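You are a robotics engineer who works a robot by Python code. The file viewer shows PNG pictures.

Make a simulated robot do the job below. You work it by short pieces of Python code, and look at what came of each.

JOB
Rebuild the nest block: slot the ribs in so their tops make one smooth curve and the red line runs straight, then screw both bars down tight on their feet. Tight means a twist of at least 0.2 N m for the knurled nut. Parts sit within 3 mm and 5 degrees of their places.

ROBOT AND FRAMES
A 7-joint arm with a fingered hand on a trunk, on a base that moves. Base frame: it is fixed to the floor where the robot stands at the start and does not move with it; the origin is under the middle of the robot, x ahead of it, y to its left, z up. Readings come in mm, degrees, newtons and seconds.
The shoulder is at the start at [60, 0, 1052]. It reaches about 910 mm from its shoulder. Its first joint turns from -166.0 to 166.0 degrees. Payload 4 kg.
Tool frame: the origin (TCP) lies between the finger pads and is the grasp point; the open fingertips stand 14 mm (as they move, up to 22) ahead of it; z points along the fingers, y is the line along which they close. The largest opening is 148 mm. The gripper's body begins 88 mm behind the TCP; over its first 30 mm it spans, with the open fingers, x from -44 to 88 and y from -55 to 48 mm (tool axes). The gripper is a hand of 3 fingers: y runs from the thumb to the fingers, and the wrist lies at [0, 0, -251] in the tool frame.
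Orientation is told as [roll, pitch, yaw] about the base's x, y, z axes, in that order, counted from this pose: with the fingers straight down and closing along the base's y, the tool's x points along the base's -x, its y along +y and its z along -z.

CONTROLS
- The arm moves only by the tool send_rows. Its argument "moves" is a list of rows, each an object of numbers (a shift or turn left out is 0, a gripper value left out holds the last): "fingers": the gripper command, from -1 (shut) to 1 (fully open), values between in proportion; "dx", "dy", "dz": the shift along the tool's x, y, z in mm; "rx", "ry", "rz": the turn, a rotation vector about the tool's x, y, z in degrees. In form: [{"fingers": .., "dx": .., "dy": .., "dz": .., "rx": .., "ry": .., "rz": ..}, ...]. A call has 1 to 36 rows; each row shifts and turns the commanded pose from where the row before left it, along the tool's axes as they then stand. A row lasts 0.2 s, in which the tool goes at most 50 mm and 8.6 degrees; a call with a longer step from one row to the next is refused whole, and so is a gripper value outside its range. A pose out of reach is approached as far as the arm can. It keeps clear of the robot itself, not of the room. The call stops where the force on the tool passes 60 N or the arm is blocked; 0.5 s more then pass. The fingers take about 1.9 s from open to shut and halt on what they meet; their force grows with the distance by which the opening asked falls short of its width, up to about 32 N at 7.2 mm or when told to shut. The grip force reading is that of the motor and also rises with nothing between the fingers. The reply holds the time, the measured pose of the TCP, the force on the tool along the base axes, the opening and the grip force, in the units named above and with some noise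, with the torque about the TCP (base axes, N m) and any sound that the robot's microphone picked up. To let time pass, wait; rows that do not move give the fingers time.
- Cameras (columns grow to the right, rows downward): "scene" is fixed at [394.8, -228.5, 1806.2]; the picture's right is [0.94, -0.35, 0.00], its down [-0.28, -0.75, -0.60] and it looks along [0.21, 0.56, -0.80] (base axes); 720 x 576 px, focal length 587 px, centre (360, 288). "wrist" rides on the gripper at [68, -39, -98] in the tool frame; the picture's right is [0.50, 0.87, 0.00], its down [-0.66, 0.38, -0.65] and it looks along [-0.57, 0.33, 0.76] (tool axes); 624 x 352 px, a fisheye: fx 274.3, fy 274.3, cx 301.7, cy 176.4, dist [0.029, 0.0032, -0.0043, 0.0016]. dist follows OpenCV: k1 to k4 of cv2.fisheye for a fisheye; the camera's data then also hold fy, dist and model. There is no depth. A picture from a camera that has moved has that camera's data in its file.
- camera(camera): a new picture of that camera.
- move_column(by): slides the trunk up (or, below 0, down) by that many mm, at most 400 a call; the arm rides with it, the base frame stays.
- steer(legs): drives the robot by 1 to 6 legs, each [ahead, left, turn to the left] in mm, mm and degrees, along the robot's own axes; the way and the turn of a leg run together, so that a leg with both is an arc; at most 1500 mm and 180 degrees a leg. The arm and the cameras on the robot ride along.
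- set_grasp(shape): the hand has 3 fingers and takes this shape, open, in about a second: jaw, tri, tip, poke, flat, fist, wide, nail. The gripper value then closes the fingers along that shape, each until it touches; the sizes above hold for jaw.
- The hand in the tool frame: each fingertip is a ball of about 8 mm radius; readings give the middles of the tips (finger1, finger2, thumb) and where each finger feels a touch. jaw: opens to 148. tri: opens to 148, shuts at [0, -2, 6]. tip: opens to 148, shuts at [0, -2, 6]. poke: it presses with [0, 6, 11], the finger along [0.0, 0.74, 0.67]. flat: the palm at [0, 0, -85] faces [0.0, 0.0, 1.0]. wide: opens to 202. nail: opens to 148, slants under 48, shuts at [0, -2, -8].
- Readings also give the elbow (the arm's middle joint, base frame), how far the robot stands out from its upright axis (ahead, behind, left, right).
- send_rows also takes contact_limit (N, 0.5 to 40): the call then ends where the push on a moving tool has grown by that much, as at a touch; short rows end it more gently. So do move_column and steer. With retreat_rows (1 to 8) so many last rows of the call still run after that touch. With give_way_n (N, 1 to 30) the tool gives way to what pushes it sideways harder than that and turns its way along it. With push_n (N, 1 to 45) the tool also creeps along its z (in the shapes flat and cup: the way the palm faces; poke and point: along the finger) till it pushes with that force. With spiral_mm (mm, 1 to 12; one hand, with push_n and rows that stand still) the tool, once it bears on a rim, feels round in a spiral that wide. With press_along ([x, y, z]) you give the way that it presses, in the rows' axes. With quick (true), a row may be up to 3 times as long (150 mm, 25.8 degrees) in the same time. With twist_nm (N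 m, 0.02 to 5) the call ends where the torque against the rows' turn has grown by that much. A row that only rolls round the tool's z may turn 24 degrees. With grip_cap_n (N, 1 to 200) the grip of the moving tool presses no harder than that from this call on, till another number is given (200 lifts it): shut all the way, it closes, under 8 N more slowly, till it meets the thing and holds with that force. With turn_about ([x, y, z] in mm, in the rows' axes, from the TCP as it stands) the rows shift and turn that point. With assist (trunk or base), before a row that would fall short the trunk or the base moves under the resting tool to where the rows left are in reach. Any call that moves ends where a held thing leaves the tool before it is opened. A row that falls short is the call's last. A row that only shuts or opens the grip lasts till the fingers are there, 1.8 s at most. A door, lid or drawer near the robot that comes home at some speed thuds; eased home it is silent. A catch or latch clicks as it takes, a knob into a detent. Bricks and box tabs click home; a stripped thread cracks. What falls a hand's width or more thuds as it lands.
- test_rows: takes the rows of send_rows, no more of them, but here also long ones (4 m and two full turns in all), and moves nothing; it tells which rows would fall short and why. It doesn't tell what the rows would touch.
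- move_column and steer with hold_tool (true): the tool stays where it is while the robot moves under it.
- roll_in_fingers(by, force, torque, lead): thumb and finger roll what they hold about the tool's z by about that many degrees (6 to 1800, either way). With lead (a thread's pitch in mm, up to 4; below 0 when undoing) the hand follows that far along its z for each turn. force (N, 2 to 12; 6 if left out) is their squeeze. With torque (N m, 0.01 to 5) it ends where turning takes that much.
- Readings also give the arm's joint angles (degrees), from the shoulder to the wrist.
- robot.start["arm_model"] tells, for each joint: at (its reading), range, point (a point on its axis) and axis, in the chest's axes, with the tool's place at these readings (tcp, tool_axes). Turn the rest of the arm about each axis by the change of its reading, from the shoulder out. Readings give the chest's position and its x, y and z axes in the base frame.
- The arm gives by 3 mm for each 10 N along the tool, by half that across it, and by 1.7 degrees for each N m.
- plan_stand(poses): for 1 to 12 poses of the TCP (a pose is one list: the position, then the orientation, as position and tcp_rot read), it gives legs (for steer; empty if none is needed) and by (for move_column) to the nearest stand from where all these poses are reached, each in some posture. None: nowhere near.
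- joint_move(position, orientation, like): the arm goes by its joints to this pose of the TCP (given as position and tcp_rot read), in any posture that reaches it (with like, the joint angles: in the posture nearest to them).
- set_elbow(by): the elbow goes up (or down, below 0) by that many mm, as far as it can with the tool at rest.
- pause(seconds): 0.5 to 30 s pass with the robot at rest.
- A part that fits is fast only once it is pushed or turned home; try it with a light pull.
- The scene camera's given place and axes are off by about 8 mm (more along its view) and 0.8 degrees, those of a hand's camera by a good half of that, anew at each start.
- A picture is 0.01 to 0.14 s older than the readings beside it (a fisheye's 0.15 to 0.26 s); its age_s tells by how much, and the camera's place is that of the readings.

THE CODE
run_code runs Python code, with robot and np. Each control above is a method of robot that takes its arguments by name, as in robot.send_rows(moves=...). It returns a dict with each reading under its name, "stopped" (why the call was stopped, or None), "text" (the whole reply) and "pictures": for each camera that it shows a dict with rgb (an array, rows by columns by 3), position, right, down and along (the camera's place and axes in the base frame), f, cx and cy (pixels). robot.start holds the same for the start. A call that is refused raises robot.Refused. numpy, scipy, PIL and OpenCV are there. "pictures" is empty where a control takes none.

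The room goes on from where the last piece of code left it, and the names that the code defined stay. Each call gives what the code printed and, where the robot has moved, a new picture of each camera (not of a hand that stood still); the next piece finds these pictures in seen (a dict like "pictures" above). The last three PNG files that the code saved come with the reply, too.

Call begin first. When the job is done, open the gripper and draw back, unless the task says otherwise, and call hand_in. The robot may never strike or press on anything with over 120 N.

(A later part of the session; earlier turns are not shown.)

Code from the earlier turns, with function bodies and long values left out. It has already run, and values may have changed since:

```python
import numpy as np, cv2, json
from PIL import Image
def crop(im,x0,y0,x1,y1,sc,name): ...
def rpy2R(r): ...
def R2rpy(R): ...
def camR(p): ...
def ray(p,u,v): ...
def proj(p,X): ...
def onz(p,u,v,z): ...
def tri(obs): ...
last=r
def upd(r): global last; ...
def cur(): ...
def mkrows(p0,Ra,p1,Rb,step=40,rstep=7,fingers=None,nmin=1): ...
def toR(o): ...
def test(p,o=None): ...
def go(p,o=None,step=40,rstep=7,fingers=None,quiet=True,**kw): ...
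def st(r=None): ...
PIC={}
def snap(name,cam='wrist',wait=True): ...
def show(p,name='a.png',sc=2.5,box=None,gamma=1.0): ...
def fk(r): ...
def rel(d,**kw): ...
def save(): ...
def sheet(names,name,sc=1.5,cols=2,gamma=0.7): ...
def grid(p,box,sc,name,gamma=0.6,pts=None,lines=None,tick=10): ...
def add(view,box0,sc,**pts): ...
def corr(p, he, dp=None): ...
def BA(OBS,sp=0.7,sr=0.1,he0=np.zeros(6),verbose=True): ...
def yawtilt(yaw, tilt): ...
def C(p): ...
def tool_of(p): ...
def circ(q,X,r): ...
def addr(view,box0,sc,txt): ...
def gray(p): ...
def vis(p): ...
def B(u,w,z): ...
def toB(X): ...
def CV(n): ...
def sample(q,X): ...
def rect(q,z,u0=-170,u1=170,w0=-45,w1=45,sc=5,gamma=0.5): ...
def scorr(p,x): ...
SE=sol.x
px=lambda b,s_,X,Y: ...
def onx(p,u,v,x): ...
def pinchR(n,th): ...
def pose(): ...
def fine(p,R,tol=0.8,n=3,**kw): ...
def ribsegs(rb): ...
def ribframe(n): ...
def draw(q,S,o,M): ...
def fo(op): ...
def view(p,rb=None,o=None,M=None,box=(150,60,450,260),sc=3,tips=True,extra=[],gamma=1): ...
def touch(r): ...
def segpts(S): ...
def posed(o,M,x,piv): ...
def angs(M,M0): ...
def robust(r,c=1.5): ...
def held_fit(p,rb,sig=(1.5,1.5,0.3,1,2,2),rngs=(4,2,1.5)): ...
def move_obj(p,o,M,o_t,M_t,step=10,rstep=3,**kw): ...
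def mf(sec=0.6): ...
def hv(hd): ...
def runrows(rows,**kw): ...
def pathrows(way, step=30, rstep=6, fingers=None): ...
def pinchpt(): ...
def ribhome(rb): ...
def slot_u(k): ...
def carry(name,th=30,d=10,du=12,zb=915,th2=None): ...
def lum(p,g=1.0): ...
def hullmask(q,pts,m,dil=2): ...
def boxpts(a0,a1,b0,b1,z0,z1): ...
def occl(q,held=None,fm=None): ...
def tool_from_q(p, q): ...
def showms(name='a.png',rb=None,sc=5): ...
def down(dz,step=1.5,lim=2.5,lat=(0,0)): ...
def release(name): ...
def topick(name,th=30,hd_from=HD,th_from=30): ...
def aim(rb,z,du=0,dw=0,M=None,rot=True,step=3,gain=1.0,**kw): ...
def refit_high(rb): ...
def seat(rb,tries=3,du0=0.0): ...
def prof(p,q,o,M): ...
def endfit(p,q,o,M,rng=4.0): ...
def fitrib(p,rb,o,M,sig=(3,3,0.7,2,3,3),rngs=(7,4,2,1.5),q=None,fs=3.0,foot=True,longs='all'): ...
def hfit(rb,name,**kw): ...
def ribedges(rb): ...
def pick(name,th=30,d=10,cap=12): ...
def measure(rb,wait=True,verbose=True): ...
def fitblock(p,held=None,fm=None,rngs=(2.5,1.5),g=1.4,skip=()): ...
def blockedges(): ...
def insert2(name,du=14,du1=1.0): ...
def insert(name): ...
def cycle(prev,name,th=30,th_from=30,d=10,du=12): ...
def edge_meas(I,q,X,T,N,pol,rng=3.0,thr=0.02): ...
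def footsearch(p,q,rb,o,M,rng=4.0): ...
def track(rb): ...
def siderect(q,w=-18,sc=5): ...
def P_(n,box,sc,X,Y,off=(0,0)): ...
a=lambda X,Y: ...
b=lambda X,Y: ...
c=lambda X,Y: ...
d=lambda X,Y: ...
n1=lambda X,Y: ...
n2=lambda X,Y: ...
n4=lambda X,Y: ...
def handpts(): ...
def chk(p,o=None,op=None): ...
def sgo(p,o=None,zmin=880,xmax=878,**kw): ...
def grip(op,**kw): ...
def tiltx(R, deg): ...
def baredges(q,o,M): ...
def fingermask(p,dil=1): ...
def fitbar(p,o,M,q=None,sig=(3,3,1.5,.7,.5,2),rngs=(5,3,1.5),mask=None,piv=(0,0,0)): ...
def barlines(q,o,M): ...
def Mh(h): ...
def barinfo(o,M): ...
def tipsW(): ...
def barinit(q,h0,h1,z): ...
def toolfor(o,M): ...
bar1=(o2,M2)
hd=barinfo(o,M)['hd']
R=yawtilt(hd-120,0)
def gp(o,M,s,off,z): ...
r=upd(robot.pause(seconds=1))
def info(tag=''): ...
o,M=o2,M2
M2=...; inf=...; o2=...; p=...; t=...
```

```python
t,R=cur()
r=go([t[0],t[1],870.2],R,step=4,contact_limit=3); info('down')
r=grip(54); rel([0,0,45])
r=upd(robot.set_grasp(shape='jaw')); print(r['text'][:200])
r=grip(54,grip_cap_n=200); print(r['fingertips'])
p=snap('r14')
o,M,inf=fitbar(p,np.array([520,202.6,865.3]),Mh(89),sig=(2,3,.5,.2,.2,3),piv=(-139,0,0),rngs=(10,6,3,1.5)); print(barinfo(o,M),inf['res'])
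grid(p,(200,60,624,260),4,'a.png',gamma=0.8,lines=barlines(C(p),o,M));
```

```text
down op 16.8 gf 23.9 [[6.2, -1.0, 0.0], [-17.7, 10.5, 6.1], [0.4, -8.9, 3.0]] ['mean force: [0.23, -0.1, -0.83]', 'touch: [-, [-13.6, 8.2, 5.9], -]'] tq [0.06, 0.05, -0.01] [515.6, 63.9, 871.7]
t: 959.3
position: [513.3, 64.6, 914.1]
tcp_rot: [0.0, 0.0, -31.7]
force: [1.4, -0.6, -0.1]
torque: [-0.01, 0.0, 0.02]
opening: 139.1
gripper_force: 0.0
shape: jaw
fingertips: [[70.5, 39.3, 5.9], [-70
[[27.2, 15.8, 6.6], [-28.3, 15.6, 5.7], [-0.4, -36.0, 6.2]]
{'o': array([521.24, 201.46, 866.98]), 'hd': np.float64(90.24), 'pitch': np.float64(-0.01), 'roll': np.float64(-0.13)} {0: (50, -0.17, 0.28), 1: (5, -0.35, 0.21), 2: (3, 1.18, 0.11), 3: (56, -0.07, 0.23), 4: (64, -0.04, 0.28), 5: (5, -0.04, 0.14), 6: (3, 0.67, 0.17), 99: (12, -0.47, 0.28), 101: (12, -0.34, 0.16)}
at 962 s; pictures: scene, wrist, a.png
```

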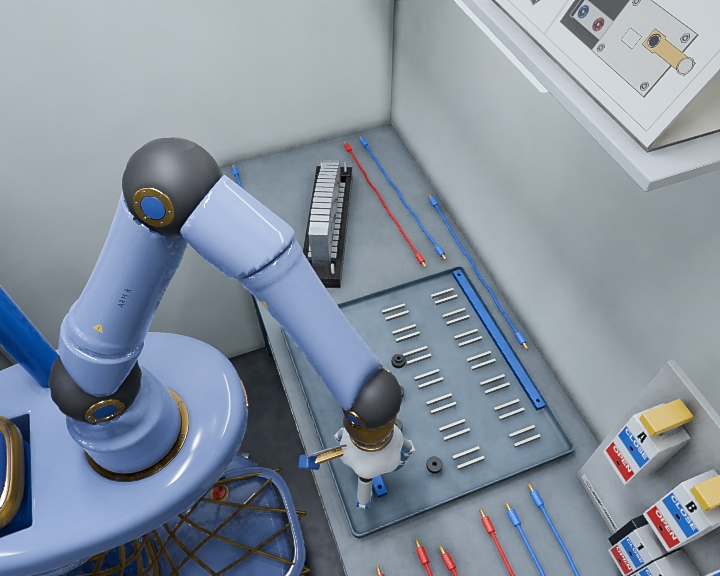

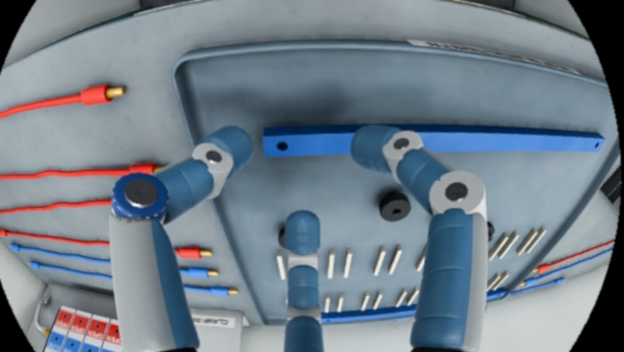

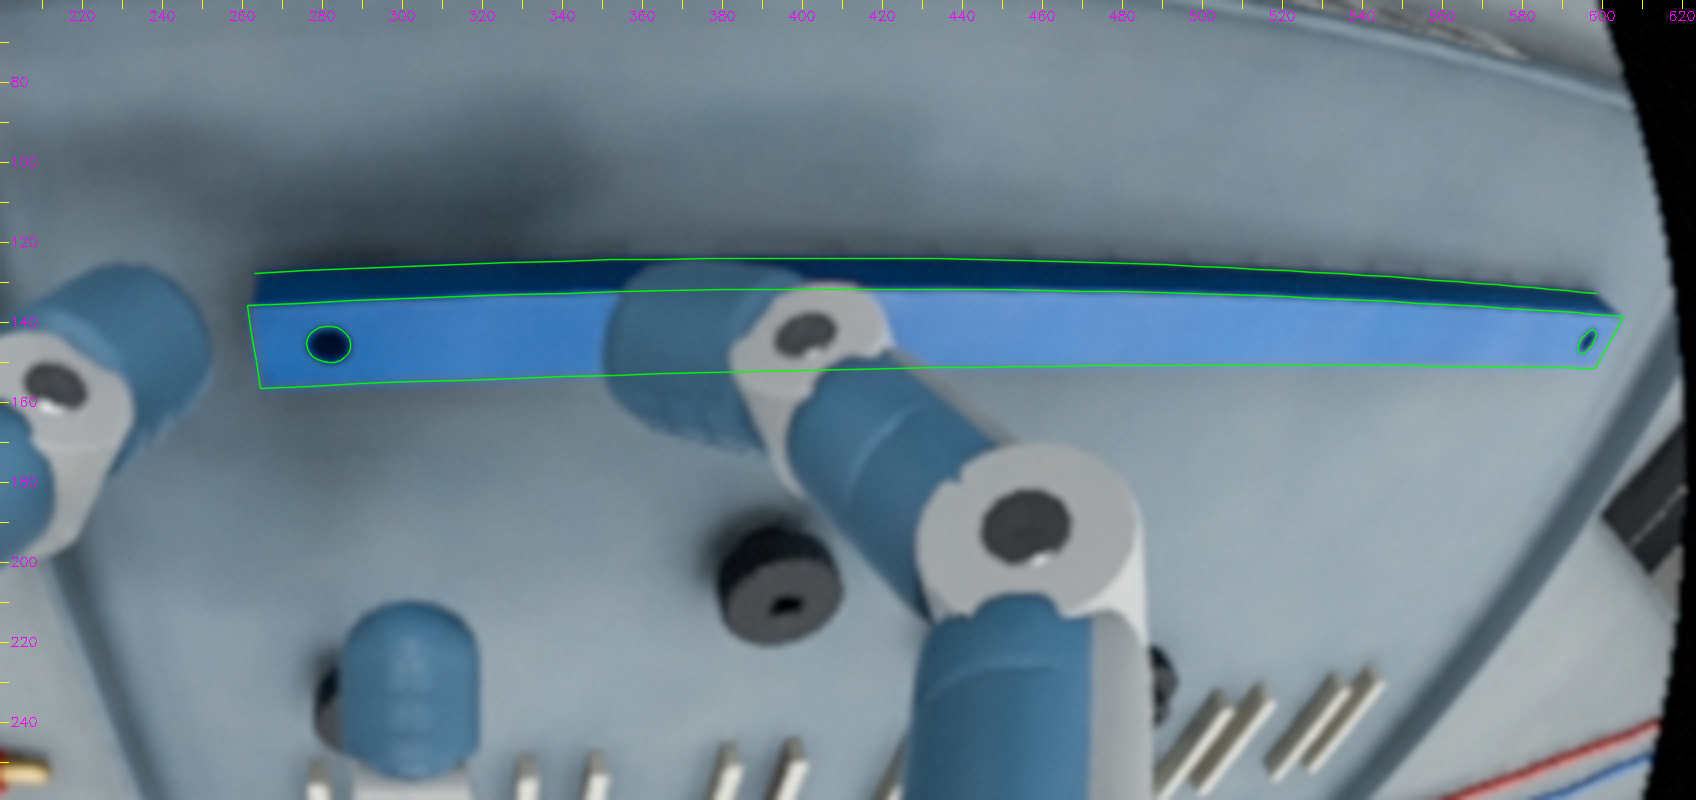

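```python
hd=barinfo(o,M)['hd']; R=yawtilt(hd-180,0)
sgo(gp(o,M,139,-4,915),R)
t,Rt,p=fine(gp(o,M,139,-4,890),R)
o2,M2,inf=fitbar(p,o,M,sig=(2,2,.3,.2,.2,.7),piv=(139,0,0)); print(barinfo(o2,M2),inf['res'],M2.T@(t-o2))
grid(p,(150,40,450,340),3,'a.png',gamma=0.8,lines=barlines(C(p),o2,M2));
o,M=o2,M2
go(gp(o,M,139,-4,873),R,step=6,contact_limit=3)
t,Rt,p=fine(gp(o,M,139,-4,870.3),R,tol=0.6,contact_limit=3)
print(M.T@(t-o),t,touch(last),last['fingertips'])
for op in [40,33,29,25,21]:
    grip(op); info(op)
```

```text
go [524.66 340.48 915.  ] err [1.34 0.02 3.4 ] 0.4
{'o': array([520.65, 203.6 , 866.08]), 'hd': np.float64(90.49), 'pitch': np.float64(0.11), 'roll': np.float64(-0.31)} {0: (51, 0.07, 0.2), 3: (41, -0.1, 0.18), 4: (43, 0.12, 0.17), 5: (5, -0.06, 0.16), 6: (4, 0.08, 0.09), 101: (12, -0.4, 0.26)} [137.18  -5.25  22.11]
go [523.47 342.63 873.  ] err [-0.17  0.77  3.1 ] 0.5
[138.5   -4.28   4.34] [523.73 342.13 870.71] [] [[30.4, 17.5, 5.8], [-30.2, 16.5, 5.4], [0.1, -34.9, 6.3]]
40 op 40.8 gf 0.1 [[23.6, 13.8, 6.6], [-24.2, 14.3, 6.1], [0.4, -27.9, 6.5]] ['mean force: [0.0, -0.02, 0.2]'] tq [-0.02, -0.02, 0.01] [523.5, 342.2, 870.5]
33 op 33.0 gf 0.1 [[21.2, 11.4, 6.4], [-22.6, 11.4, 6.7], [0.4, -24.8, 5.7]] ['mean force: [-0.26, 0.17, 0.24]'] tq [-0.02, -0.01, -0.01] [523.5, 342.2, 870.5]
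29 op 30.0 gf 0.0 [[18.4, 11.3, 5.7], [-20.2, 10.6, 5.7], [-0.7, -22.2, 5.9]] ['mean force: [0.24, 0.03, -0.23]'] tq [-0.04, 0.01, 0.03] [523.5, 342.2, 870.5]
25 op 23.6 gf 1.0 [[15.6, 10.6, 6.7], [-18.0, 10.0, 6.4], [0.2, -21.3, 6.4]] ['mean force: [0.04, 0.1, 0.95]', 'touch: [-, -, [0.2, -13.1, 6.1]]'] tq [0.03, 0.0, 0.0] [525.3, 342.1, 869.7]
21 op 21.4 gf 5.7 [[10.2, 8.7, 4.1], [-10.3, 8.8, 4.6], [-0.1, -19.3, 6.0]] ['mean force: [-0.03, 0.26, 0.46]', 'touch: [[10.2, 1.2, 4.9], [-10.9, 3.2, 4.2], [0.3, -13.0, 5.4]]'] tq [0.01, 0.01, 0.01] [525.4, 342.2, 869.7]
at 979 s; pictures: scene, wrist, a.png
```

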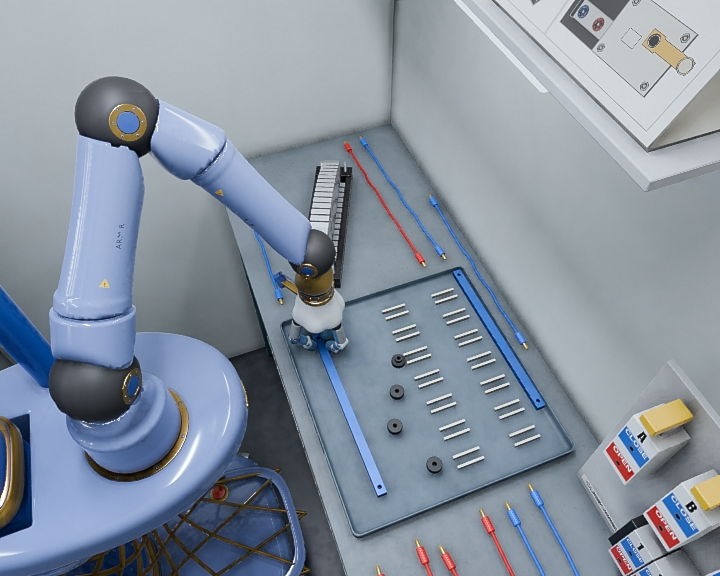

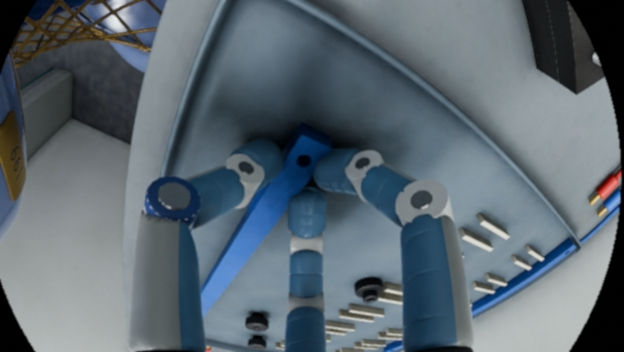

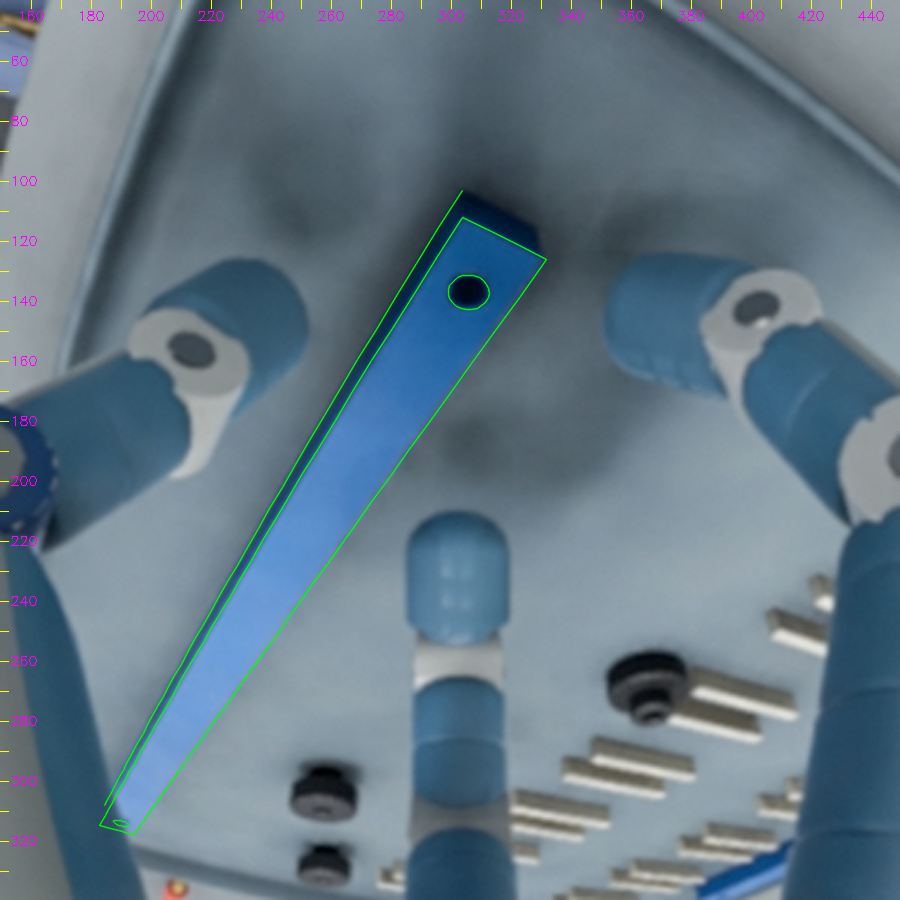

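```python
for op in [17,0]:
    grip(op); info(op)
o2,M2=o,M
for k in range(3):
    rel([0,0,7]); info(k)
    p=snap('r15',wait=False); t,Rt=tool_of(p)
    o2,M2,inf=fitbar(p,o2+[0,0,4],M2,sig=(1,3,2,3,3,3),piv=(139,0,0),rngs=(10,6,3,1.5)); print(barinfo(o2,M2),inf['res'],M2.T@(t-o2))
grid(p,(150,40,450,340),3,'a.png',gamma=0.8,lines=barlines(C(p),o2,M2));
```

```text
17 op 19.4 gf 12.1 [[6.5, 8.3, 1.9], [-6.1, 8.4, 2.0], [0.8, -17.8, 6.0]] ['mean force: [0.35, 0.02, 2.41]', 'touch: [[3.3, 5.1, 3.9], [-2.8, 4.7, 4.3], [0.4, -12.8, 5.9]]'] tq [-0.01, -0.05, -0.01] [524.2, 341.7, 871.0]
0 op 19.1 gf 32.4 [[4.9, 9.4, 2.0], [-5.1, 7.8, 1.6], [0.5, -16.5, 4.5]] ['mean force: [0.02, -0.03, 4.36]', 'touch: [-, -, [0.2, -12.1, 4.8]]'] tq [0.0, -0.05, -0.08] [523.3, 342.6, 871.7]
0 op 17.7 gf 8.2 [[6.8, 8.9, 3.5], [-8.4, 9.2, 3.2], [0.0, -17.1, 6.0]] ['mean force: [-0.11, 0.05, -0.91]', 'touch: [[6.7, 3.8, 12.5], [-7.8, 4.6, 12.1], [0.0, -10.9, 7.1]]'] tq [0.0, 0.02, -0.01] [523.4, 342.4, 878.9]
{'o': array([520.59, 205.22, 873.24]), 'hd': np.float64(91.03), 'pitch': np.float64(-0.08), 'roll': np.float64(21.43)} {0: (33, 0.0, 0.17), 3: (23, 0.06, 0.16), 4: (15, -0.12, 0.34), 5: (2, 0.02, 0.06), 6: (5, -0.17, 0.22), 101: (6, -0.49, 0.45)} [136.84  -2.72   5.15]
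1 op 16.3 gf 9.7 [[5.2, 7.9, 2.8], [-7.1, 9.3, 2.4], [-0.1, -16.4, 6.0]] ['mean force: [-0.19, -0.01, -1.05]', 'touch: [[6.8, 4.7, 11.8], [-6.0, 5.5, 10.8], [0.2, -10.8, 6.6]]'] tq [-0.01, 0.01, 0.04] [523.6, 341.3, 884.2]
{'o': array([520.09, 207.02, 877.77]), 'hd': np.float64(91.0), 'pitch': np.float64(0.89), 'roll': np.float64(23.15)} {0: (35, -0.01, 0.27), 3: (21, -0.02, 0.12), 4: (14, 0.02, 0.13), 5: (1, 0.11, 0.0), 6: (5, -0.29, 0.35), 101: (6, -0.65, 0.9)} [135.88  -3.66   4.46]
2 op 16.3 gf 10.2 [[5.2, 7.9, 2.8], [-7.1, 9.3, 2.4], [-0.1, -16.4, 6.0]] ['mean force: [0.15, 0.0, -1.0]', 'touch: [[4.9, 4.5, 9.8], [-6.1, 5.7, 10.8], [0.2, -10.8, 6.8]]'] tq [0.03, -0.02, 0.03] [524.3, 343.0, 892.7]
{'o': array([518.31, 207.13, 886.19]), 'hd': np.float64(90.46), 'pitch': np.float64(1.67), 'roll': np.float64(23.57)} {0: (34, -0.02, 0.19), 3: (19, -0.01, 0.14), 4: (10, 0.0, 0.17), 5: (1, 0.08, 0.0), 6: (5, -0.43, 0.31), 101: (7, -0.64, 0.39)} [135.96  -3.97   4.29]
at 987 s; pictures: scene, wrist, a.png
```

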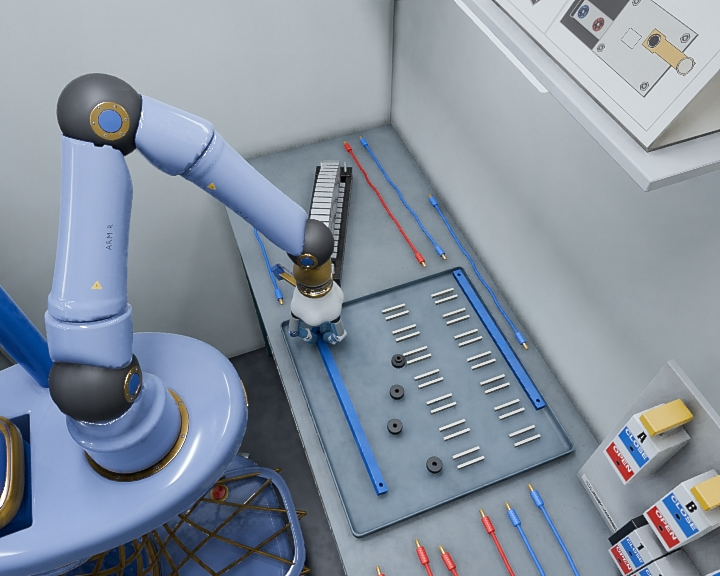

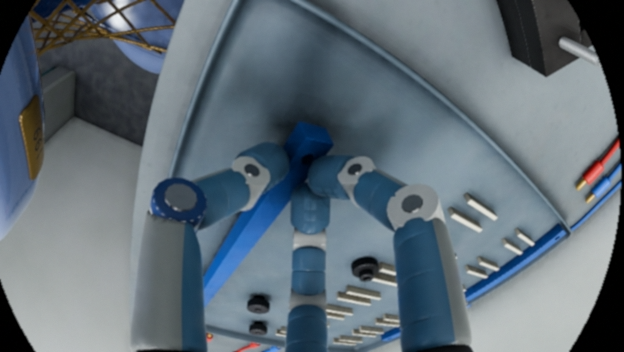

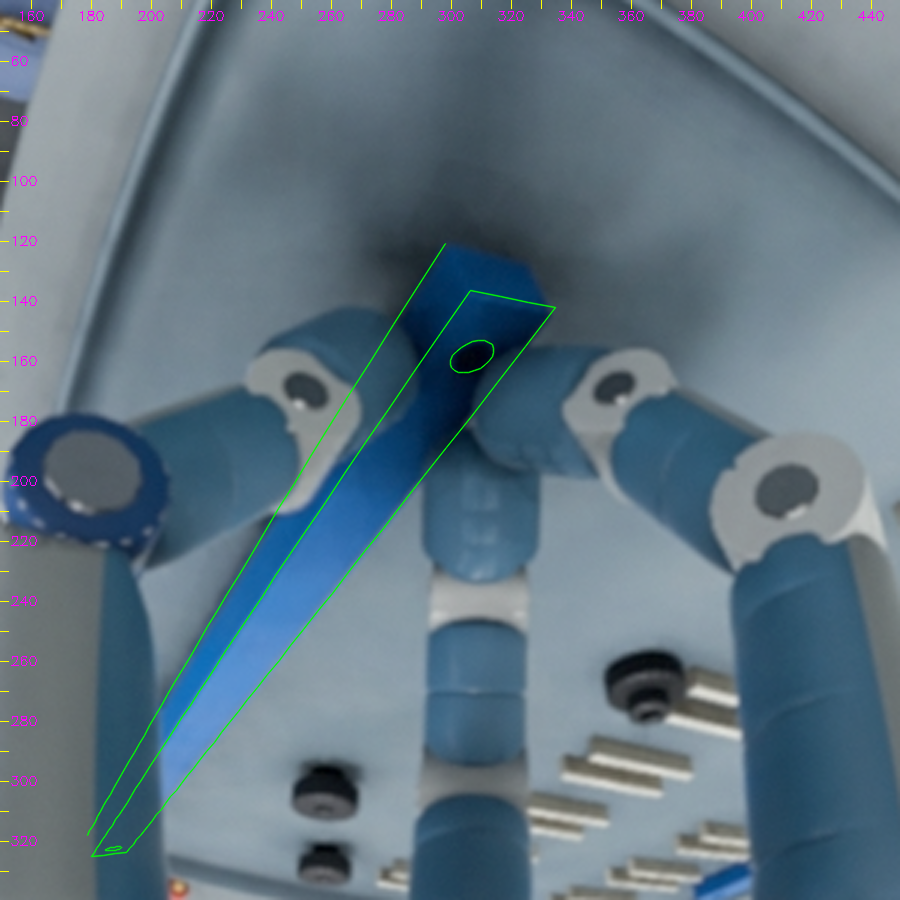

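```python
t,R=cur()
r=go([t[0],t[1],872],R,step=3,contact_limit=2); info('down')
grip(30); r=grip(54); rel([0,0,45])
p=snap('r16')
o,M,inf=fitbar(p,np.array([520.5,204,865.3]),Mh(90.5),sig=(2,3,.5,.2,.2,3),piv=(139,0,0),rngs=(10,6,3,1.5)); print(barinfo(o,M),inf['res']); bar1=(o,M)
grid(p,(150,40,450,340),3,'a.png',gamma=0.8,lines=barlines(C(p),o,M));
# table map from the scene camera
s=snap('sc_b1','scene',wait=False); q=scorr(s,SE)
X,Y=np.meshgrid(np.arange(400,910,0.5),np.arange(930,380,-0.5))
im=sample(q,np.stack([X,Y,np.full(X.shape,854.)],-1)).copy()
for x in range(400,910,50): cv2.putText(im,str(x),((x-400)*2-12,14),0,0.45,(255,255,0),1); cv2.line(im,((x-400)*2,16),((x-400)*2,28),(255,255,0),1)
for y in range(400,930,50): cv2.putText(im,str(y),(14,(930-y)*2+4),0,0.45,(255,255,0),1); cv2.line(im,(0,(930-y)*2),(12,(930-y)*2),(255,255,0),1)
f=lambda P:(int((P[0]-400)*2),int((930-P[1])*2))
cv2.polylines(im,[np.array([f(B(u,w,0)) for u,w in[(-164.7,-41.5),(164.7,-41.5),(164.7,41.5),(-164.7,41.5)]])],True,(0,255,0),1)
for u in(-150,150):
    for w in(-27,27): cv2.circle(im,f(B(u,w,0)),6,(0,255,0),1)
Image.fromarray(im).save('b.png')
```

```text
STOPPED: stopped in row 7: the force on the tool changed by as much as was asked; the commanded pose now lies on the row's line, as far along as the tool got
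down op 16.3 gf 9.9 [[5.2, 7.9, 2.8], [-7.1, 9.3, 2.4], [-0.1, -16.4, 6.0]] ['mean force: [0.02, 0.31, -0.83]', 'touch: [[4.8, 5.0, 11.4], [-5.5, 4.9, 9.7], [-0.2, -10.8, 6.7]]'] tq [-0.01, -0.03, 0.03] [523.3, 341.5, 875.3]
{'o': array([518.31, 201.64, 867.35]), 'hd': np.float64(90.34), 'pitch': np.float64(-0.37), 'roll': np.float64(-0.29)} {0: (58, -0.17, 0.18), 3: (48, -0.15, 0.13), 4: (48, 0.04, 0.17), 5: (5, 0.0, 0.08), 6: (5, 0.03, 0.13), 101: (12, -0.33, 0.27)}
at 993 s; pictures: scene, wrist, a.png, b.png
```

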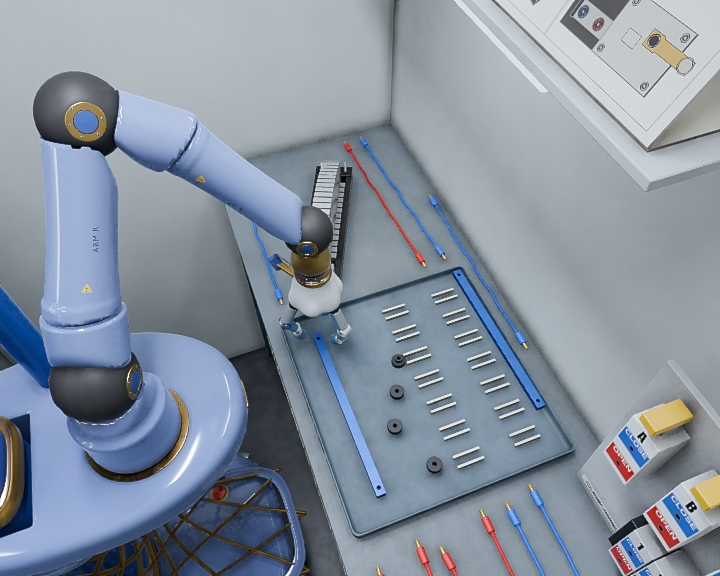

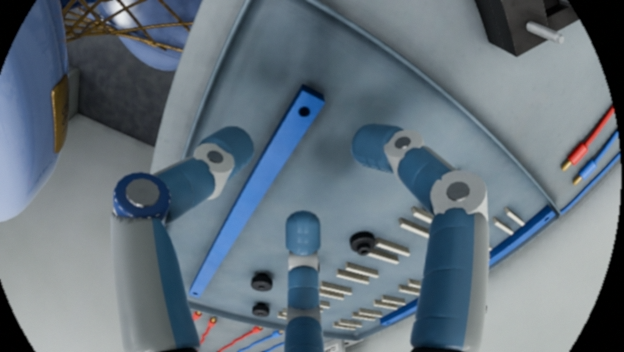

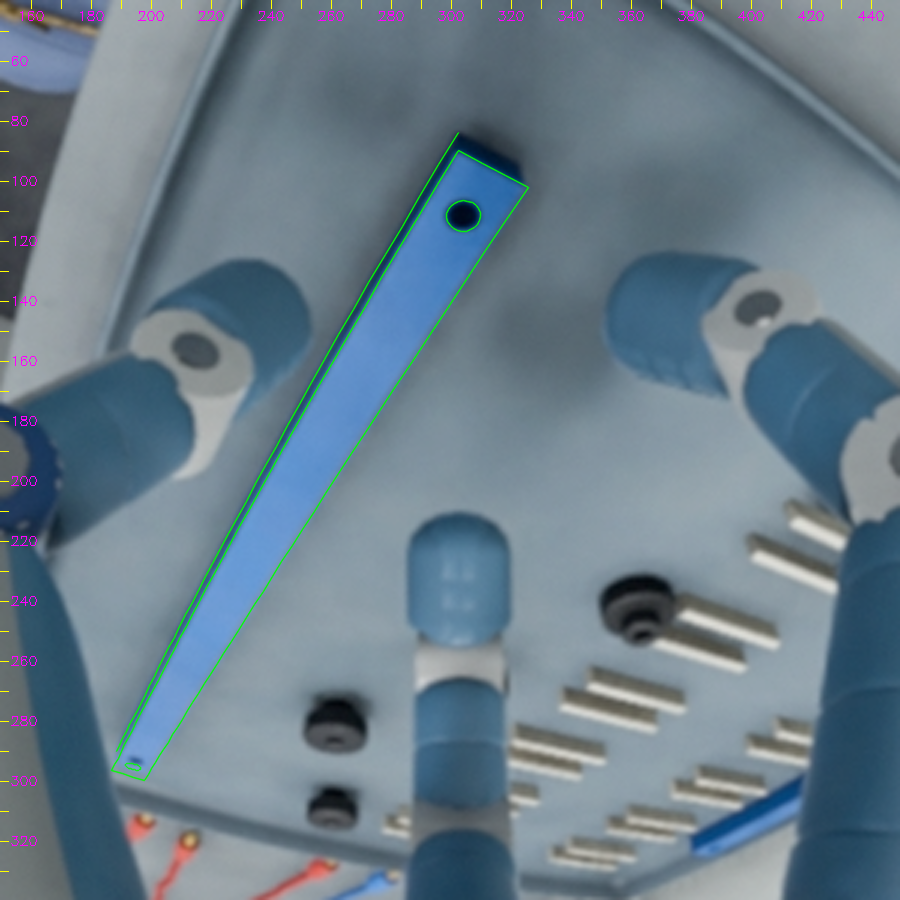

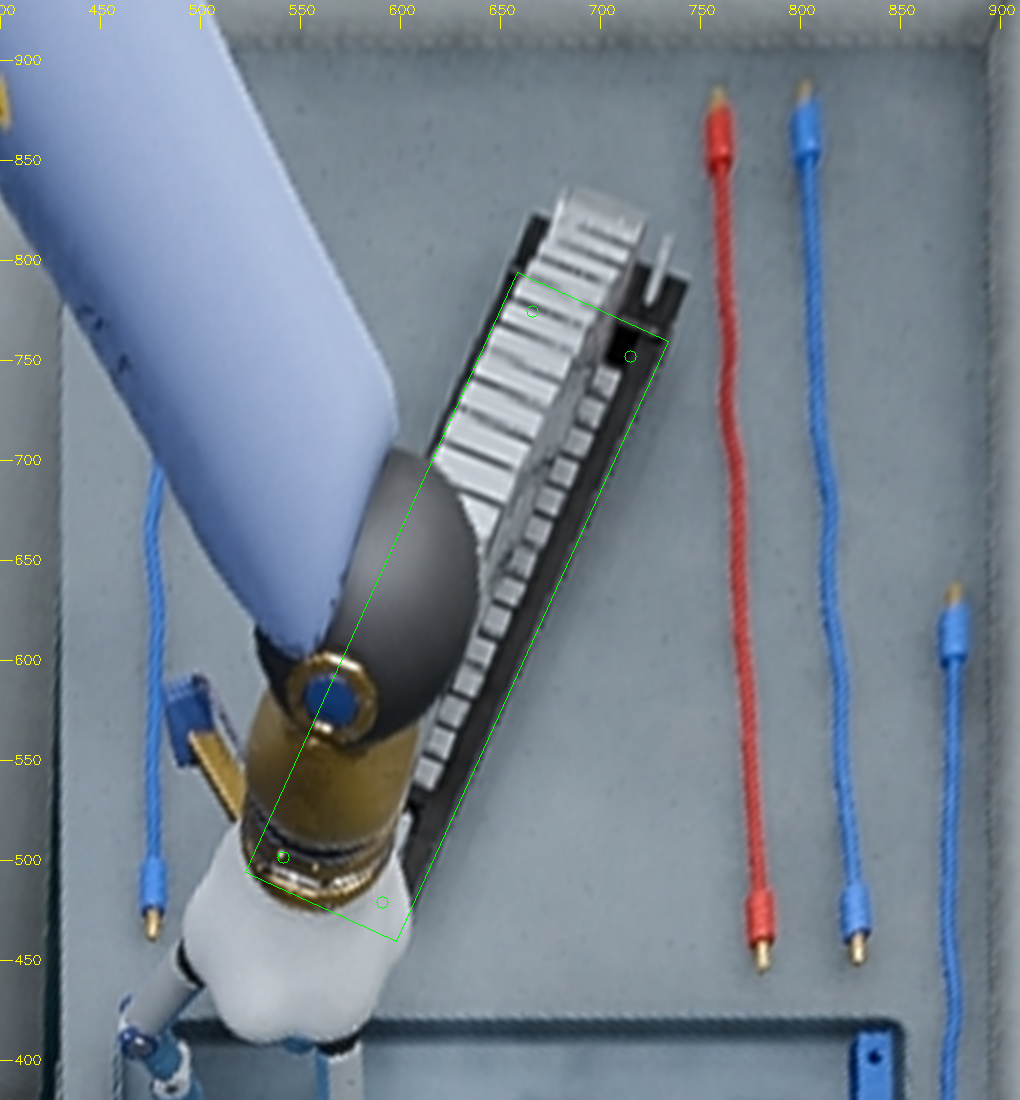

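```python
upd(robot.set_grasp(shape='tri')); grip(54)
sgo([520,370,990],yawtilt(-60,0))
sgo(B(-185,-27,990),yawtilt(5,0))
sgo(B(-175,-25,940),yawtilt(5,-5)); snap('s1')
sgo(B(-175,25,940),yawtilt(5,-5)); snap('s2')
ims=[]
for n,w in[('s1',-27),('s2',27)]:
    q=C(PIC[n]); u,v=proj(q,B(-150,w,895))[0]; u=int(u); v=int(v); print(u,v,np.linalg.norm(q['position']-B(-150,w,900)))
    ims.append(grid(PIC[n],(u-45,v-45,u+45,v+45),10,None,gamma=0.7))
Image.fromarray(np.hstack(ims)).save('a.png'); print(last['joint angles'])
```

```text
go [520. 370. 990.] err [ 1.9 -2.2 -0.4] 0.52
go [533.33 477.5  940.  ] err [-2.73 -4.4   1.8 ] 1.05
go [578.84 456.8  940.  ] err [-1.74  6.5  -0.2 ] 1.17
325 173 181.73691071086935
308 171 174.67276506962583
[-58.5, 36.8, -37.4, 101.3, 24.3, 56.6, -85.3]
at 1003 s; pictures: scene, wrist, a.png
```

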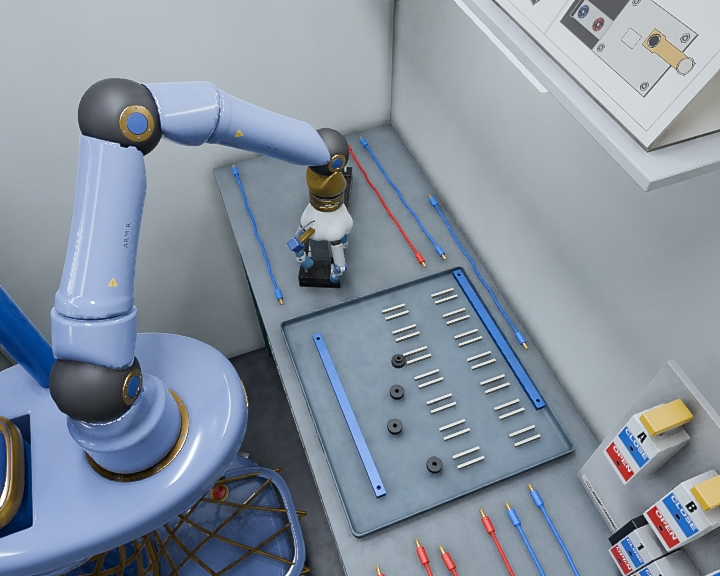

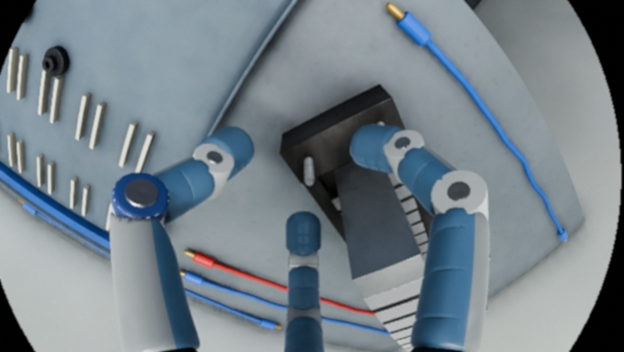

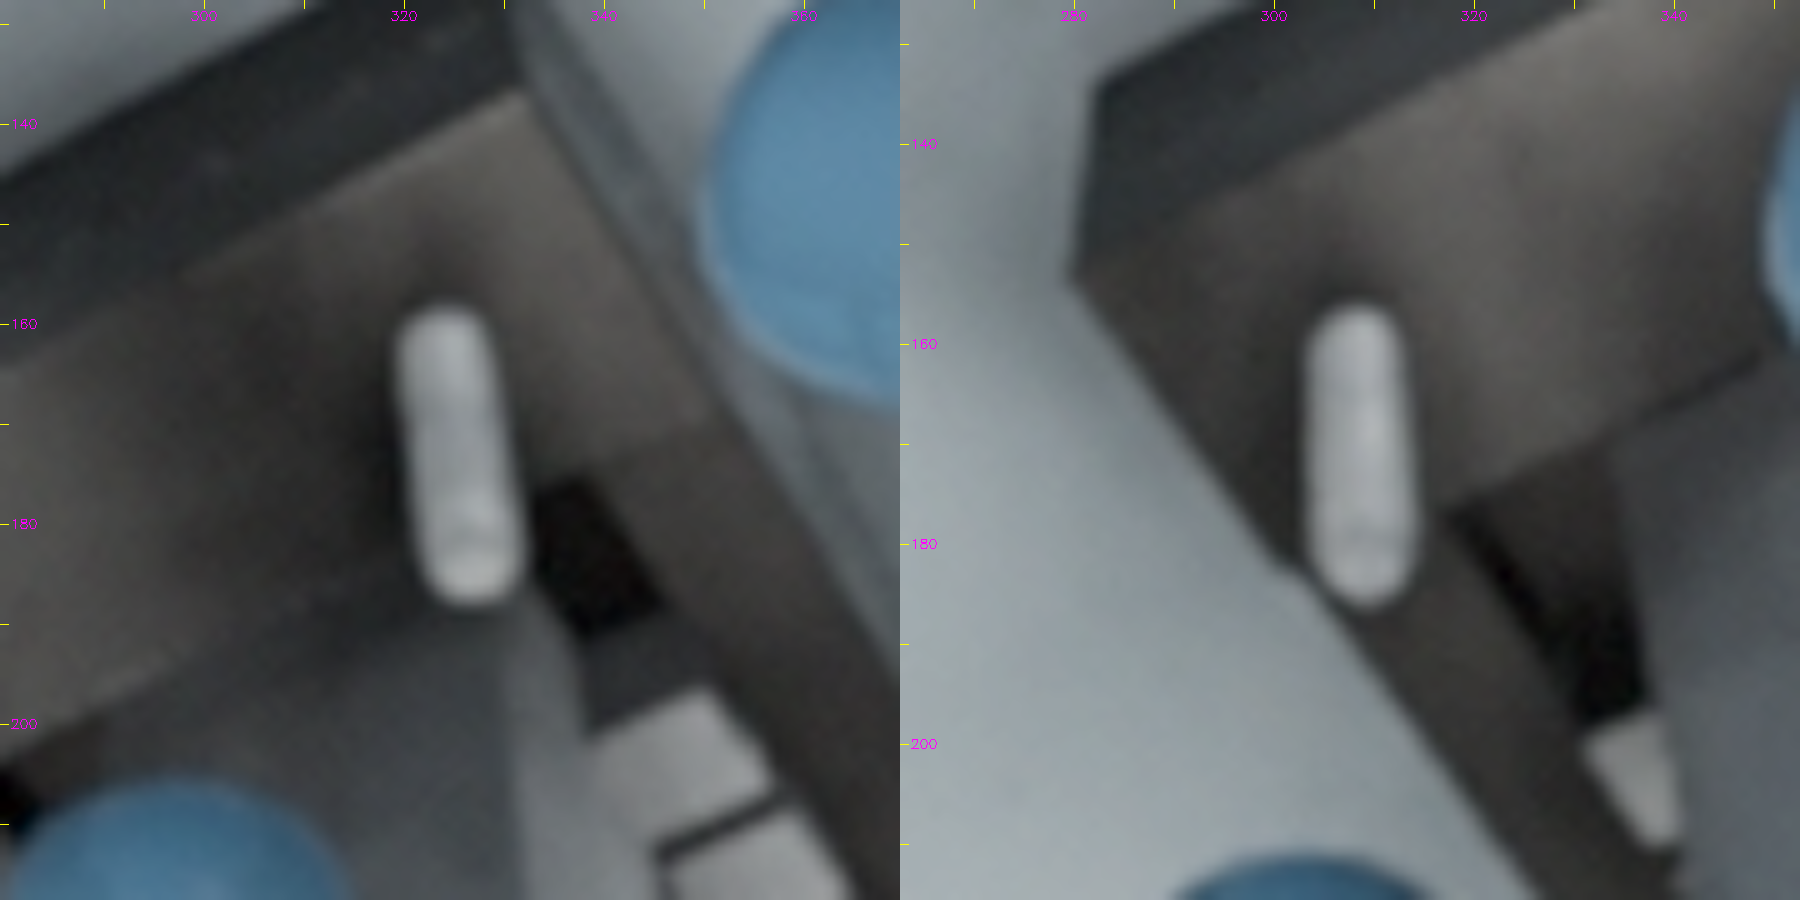

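```python
t,R=cur(); go(t+[0,0,50]); sgo([530,380,990],yawtilt(-10,0))
o,M=bar1; hd=barinfo(o,M)['hd']; R=yawtilt(hd-120,0)
sgo(gp(o,M,0,4.5,915),R)
t,Rt,p=fine(gp(o,M,0,4.5,895),R)
o,M,inf=fitbar(p,np.r_[o[:2],865],Mh(hd),sig=(3,3,.5,.2,.2,1.5)); print(barinfo(o,M),inf['res'],M.T@(t-o))
hd=barinfo(o,M)['hd']; R=yawtilt(hd-120,0); M=Mh(hd)
go(gp(o,M,0,4.5,874),R,step=6,contact_limit=3)
t,Rt,p=fine(gp(o,M,0,4.5,870),R,tol=0.6,contact_limit=3)
print(M.T@(t-o),t,touch(last),last['fingertips'])
for op in [33,29,25,21]:
    grip(op); info(op)
```

```text
go [577.4 463.4 989.7] err [ 1.8 -3.   1.1] 0.1
go [530. 380. 990.] err [ 1.2  0.9 -2.9] 0.33
go [513.81 201.61 915.  ] err [-3.61  3.29  0.9 ] 0.23
{'o': array([518.51, 201.94, 865.1 ]), 'hd': np.float64(90.64), 'pitch': np.float64(-0.23), 'roll': np.float64(0.07)} {0: (31, -0.31, 0.42), 1: (5, -0.01, 0.1), 2: (3, 1.25, 0.08), 3: (41, 0.03, 0.15), 4: (45, -0.25, 0.32), 5: (5, 0.06, 0.07), 6: (3, 1.4, 0.16), 99: (12, -0.56, 0.18), 101: (12, -0.53, 0.13)} [ 0.09  4.88 28.83]
[-1.01  6.51  4.43] [512.01 200.86 869.53] [] [[30.4, 16.4, 5.0], [-30.2, 17.7, 6.3], [-0.2, -34.9, 5.3]]
33 op 32.7 gf 0.1 [[20.8, 11.3, 4.6], [-20.5, 13.3, 6.6], [-0.4, -24.8, 6.4]] ['mean force: [-0.29, 0.01, 2.14]', 'touch: [-, -, [-0.3, -27.2, 14.6]]'] tq [-0.06, 0.04, -0.03] [513.9, 200.6, 869.6]
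29 op 28.4 gf 0.0 [[20.5, 11.4, 6.3], [-20.3, 10.8, 5.6], [0.0, -23.1, 6.7]] ['mean force: [0.12, -0.08, 1.58]', 'touch: [[20.8, 7.2, 14.4], -, [0.6, -24.7, 15.1]]'] tq [0.02, 0.01, -0.01] [513.4, 200.4, 868.8]
25 op 24.0 gf 2.2 [[13.9, 5.0, 4.2], [-16.9, 10.5, 5.5], [0.7, -16.7, 3.8]] ['mean force: [0.33, 0.2, -0.22]', 'touch: [[9.6, 9.1, 5.1], [-11.5, 7.3, 4.0], [-4.4, -12.2, 4.4]]'] tq [0.02, 0.01, -0.03] [513.5, 200.4, 868.4]
21 op 20.8 gf 1.3 [[14.7, 6.8, 4.3], [-16.3, 9.9, 5.2], [0.2, -16.5, 6.4]] ['mean force: [-0.31, -0.13, 0.72]', 'touch: [[10.0, 10.7, 4.4], [-12.2, 6.9, 5.9], [-6.3, -13.0, 6.5]]'] tq [0.02, -0.02, -0.02] [513.6, 200.5, 868.8]
at 1020 s; pictures: scene, wrist
```

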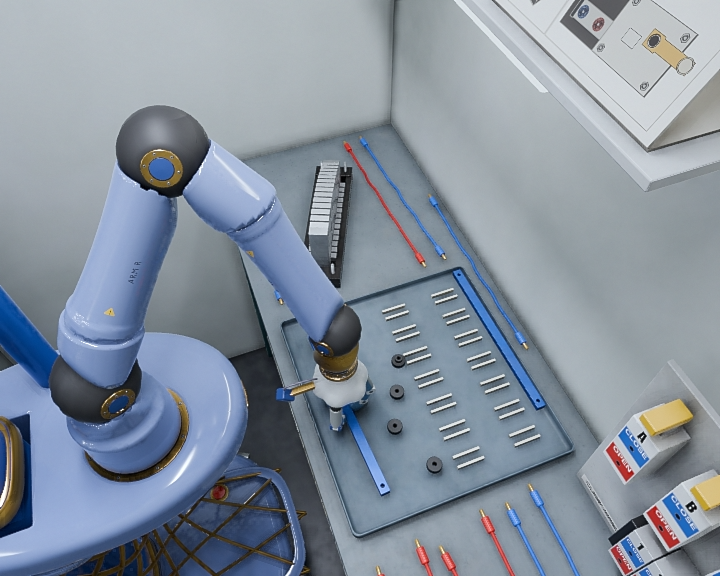

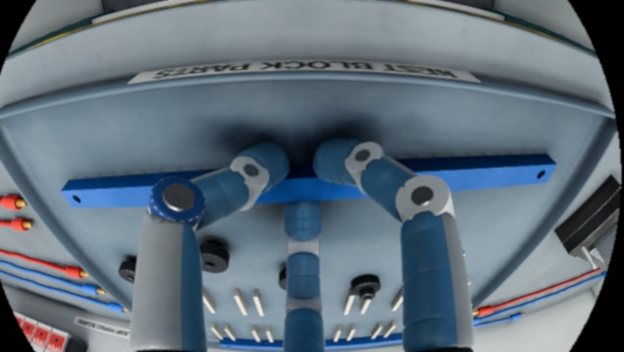

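```python
for op in [17.5,14]:
    grip(op); info(op)
    if last['gripper_force']>7: break
rel([0,0,4]); rel([0,0,12]); info('up')
p=snap('r17'); t,Rt=tool_of(p)
def holes_auto(p,q,o,M,win=14):
    im=p['rgb'].astype(float); out=[]
    g=cv2.GaussianBlur(im[...,2],(0,0),1.2)-cv2.GaussianBlur(im[...,2],(0,0),4)
    for s in(-1,1):
        u,v=np.round(proj(q,o+M[:,0]*150*s)[0]).astype(int); 
        top=cv2.morphologyEx(im[...,2].astype(np.uint8),cv2.MORPH_BLACKHAT,np.ones((9,9),np.uint8)).astype(float)
        bl=cv2.blur((im[...,2]-im[...,0]>55).astype(float),(11,11))
        sc=cv2.GaussianBlur(top,(0,0),1.2)*bl
        w=sc[max(v-win,0):v+win+1,max(u-win,0):u+win+1]; j,i=np.unravel_index(np.argmax(w),w.shape); out.append((i+max(u-win,0),j+max(v-win,0)))
    return out
h=holes_auto(p,C(p),o+[0,0,16],M,20); print(h)
o2,M2,L=barinit(C(p),*h,881); print(L)
o2,M2,inf=fitbar(p,o2,M2,sig=(3,3,3,5,2,2)); print(barinfo(o2,M2),inf['res'],M2.T@(t-o2))
grid(p,(20,100,600,260),3,'a.png',gamma=0.8,lines=barlines(C(p),o2,M2));
```

```text
17.5 op 20.0 gf 10.4 [[8.7, -2.0, 1.0], [-14.9, 10.8, 6.0], [-0.1, -12.6, 2.8]] ['mean force: [-0.32, 0.18, 0.28]', 'touch: [[4.7, 2.2, 2.9], [-11.4, 8.7, 6.5], [-3.9, -7.8, 2.4]]'] tq [0.0, -0.02, 0.07] [513.5, 200.7, 868.7]
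up op 19.7 gf 9.5 [[9.2, 1.4, 1.7], [-18.0, 9.2, 6.4], [-0.4, -13.5, 2.9]] ['mean force: [-0.17, -0.04, -1.6]', 'touch: [[4.4, 4.2, 8.1], [-12.2, 6.9, 5.9], [-5.2, -9.0, 4.9]]'] tq [-0.01, -0.02, -0.03] [512.9, 200.7, 883.9]
[(np.int64(71), np.int64(210)), (np.int64(528), np.int64(164))]
295.08622542975957
{'o': array([517.96, 202.92, 878.9 ]), 'hd': np.float64(93.58), 'pitch': np.float64(-3.95), 'roll': np.float64(-1.81)} {0: (27, -0.38, 0.34), 1: (5, -0.11, 0.05), 2: (2, 1.53, 0.13), 3: (35, 0.04, 0.18), 4: (42, -0.76, 0.45), 5: (5, 0.14, 0.09), 6: (1, 1.61, 0.0), 99: (10, -0.08, 1.02), 101: (12, -0.53, 0.19)} [-0.42  5.75  4.59]
at 1025 s; pictures: scene, wrist, a.png
```

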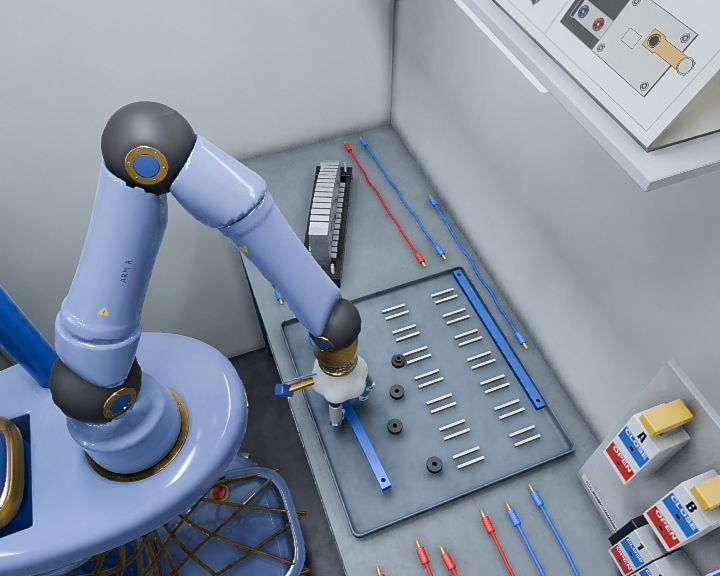

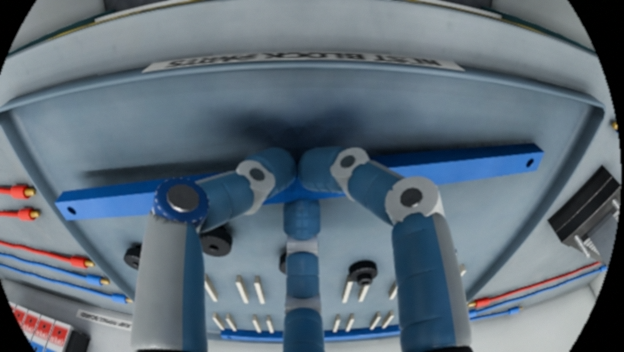

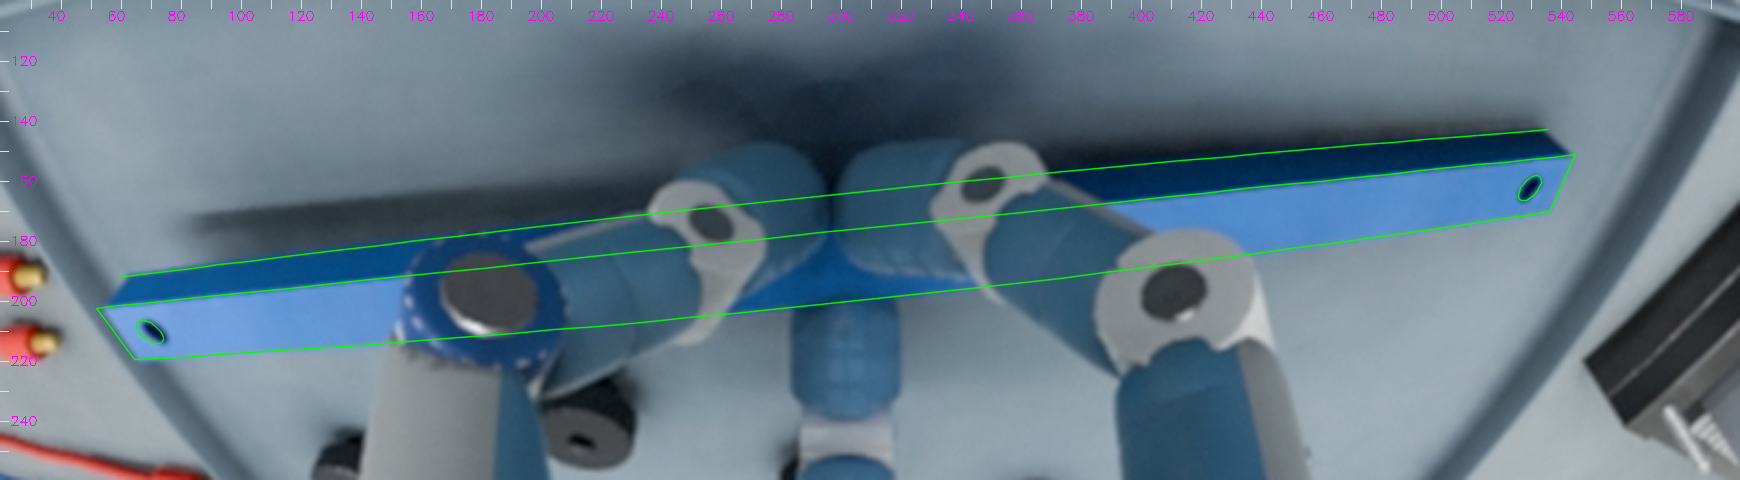

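```python
def inhand(p,o,M): t,Rt=tool_of(p); return Rt.T@(o-t),Rt.T@M
def fromhand(p,ro,rM): t,Rt=tool_of(p); return t+Rt@ro,Rt@rM
def trackbar(name,sig=(2,2,2,3,3,3),q=None,rngs=(8,5,3,1.5),wait=True,mask=None):
    global IH
    p=snap(name,wait=wait); o,M=fromhand(p,*IH); o,M,inf=fitbar(p,o,M,sig=sig,rngs=rngs,mask=mask); IH=inhand(p,o,M); t,Rt=tool_of(p)
    print(name,barinfo(o,M),'tcp in bar',M.T@(t-o),'dx',inf['x']); return p,o,M,inf
IH=inhand(p,o2,M2)
rel([0,0,15]); info('up2'); p,o,M,inf=trackbar('r18')
info('wait'); p,o,M,inf=trackbar('r18'); print(inf['res'])
grid(p,(20,100,600,260),3,'a.png',gamma=0.8,lines=barlines(C(p),o,M));
```

```text
up2 op 18.0 gf 5.4 [[13.2, 5.3, 5.2], [-15.0, 8.6, 5.4], [-0.2, -15.1, 4.8]] ['mean force: [-0.14, 0.01, -1.69]', 'touch: [[9.1, 8.4, 12.7], [-10.0, 5.7, 8.2], [-5.0, -16.1, 14.2]]'] tq [-0.01, 0.04, 0.01] [514.3, 200.3, 900.0]
r18 {'o': array([514.84, 200.15, 889.68]), 'hd': np.float64(89.69), 'pitch': np.float64(-7.03), 'roll': np.float64(-0.98)} tcp in bar [-0.27  2.62 10.01] dx [-0.83  3.35 -5.46  1.19  2.96 -3.83]
wait op 17.5 gf 0.1 [[15.0, 9.3, 5.8], [-13.2, 7.4, 6.0], [0.6, -17.0, 5.2]] ['mean force: [-0.04, 0.0, 0.08]'] tq [0.02, 0.0, 0.01] [514.4, 200.4, 899.8]
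r18 {'o': array([511.43, 197.  , 888.61]), 'hd': np.float64(88.73), 'pitch': np.float64(-6.15), 'roll': np.float64(4.11)} tcp in bar [ 2.82  0.39 11.35] dx [-2.91  3.31 -1.37  5.22 -0.9  -0.93]
{0: (8, 0.33, 0.83), 1: (2, -0.75, 0.86), 3: (10, -0.03, 0.78), 4: (16, -0.02, 0.91), 5: (5, -0.38, 0.24), 101: (12, -0.38, 0.49)}
at 1028 s; pictures: scene, wrist, a.png
```

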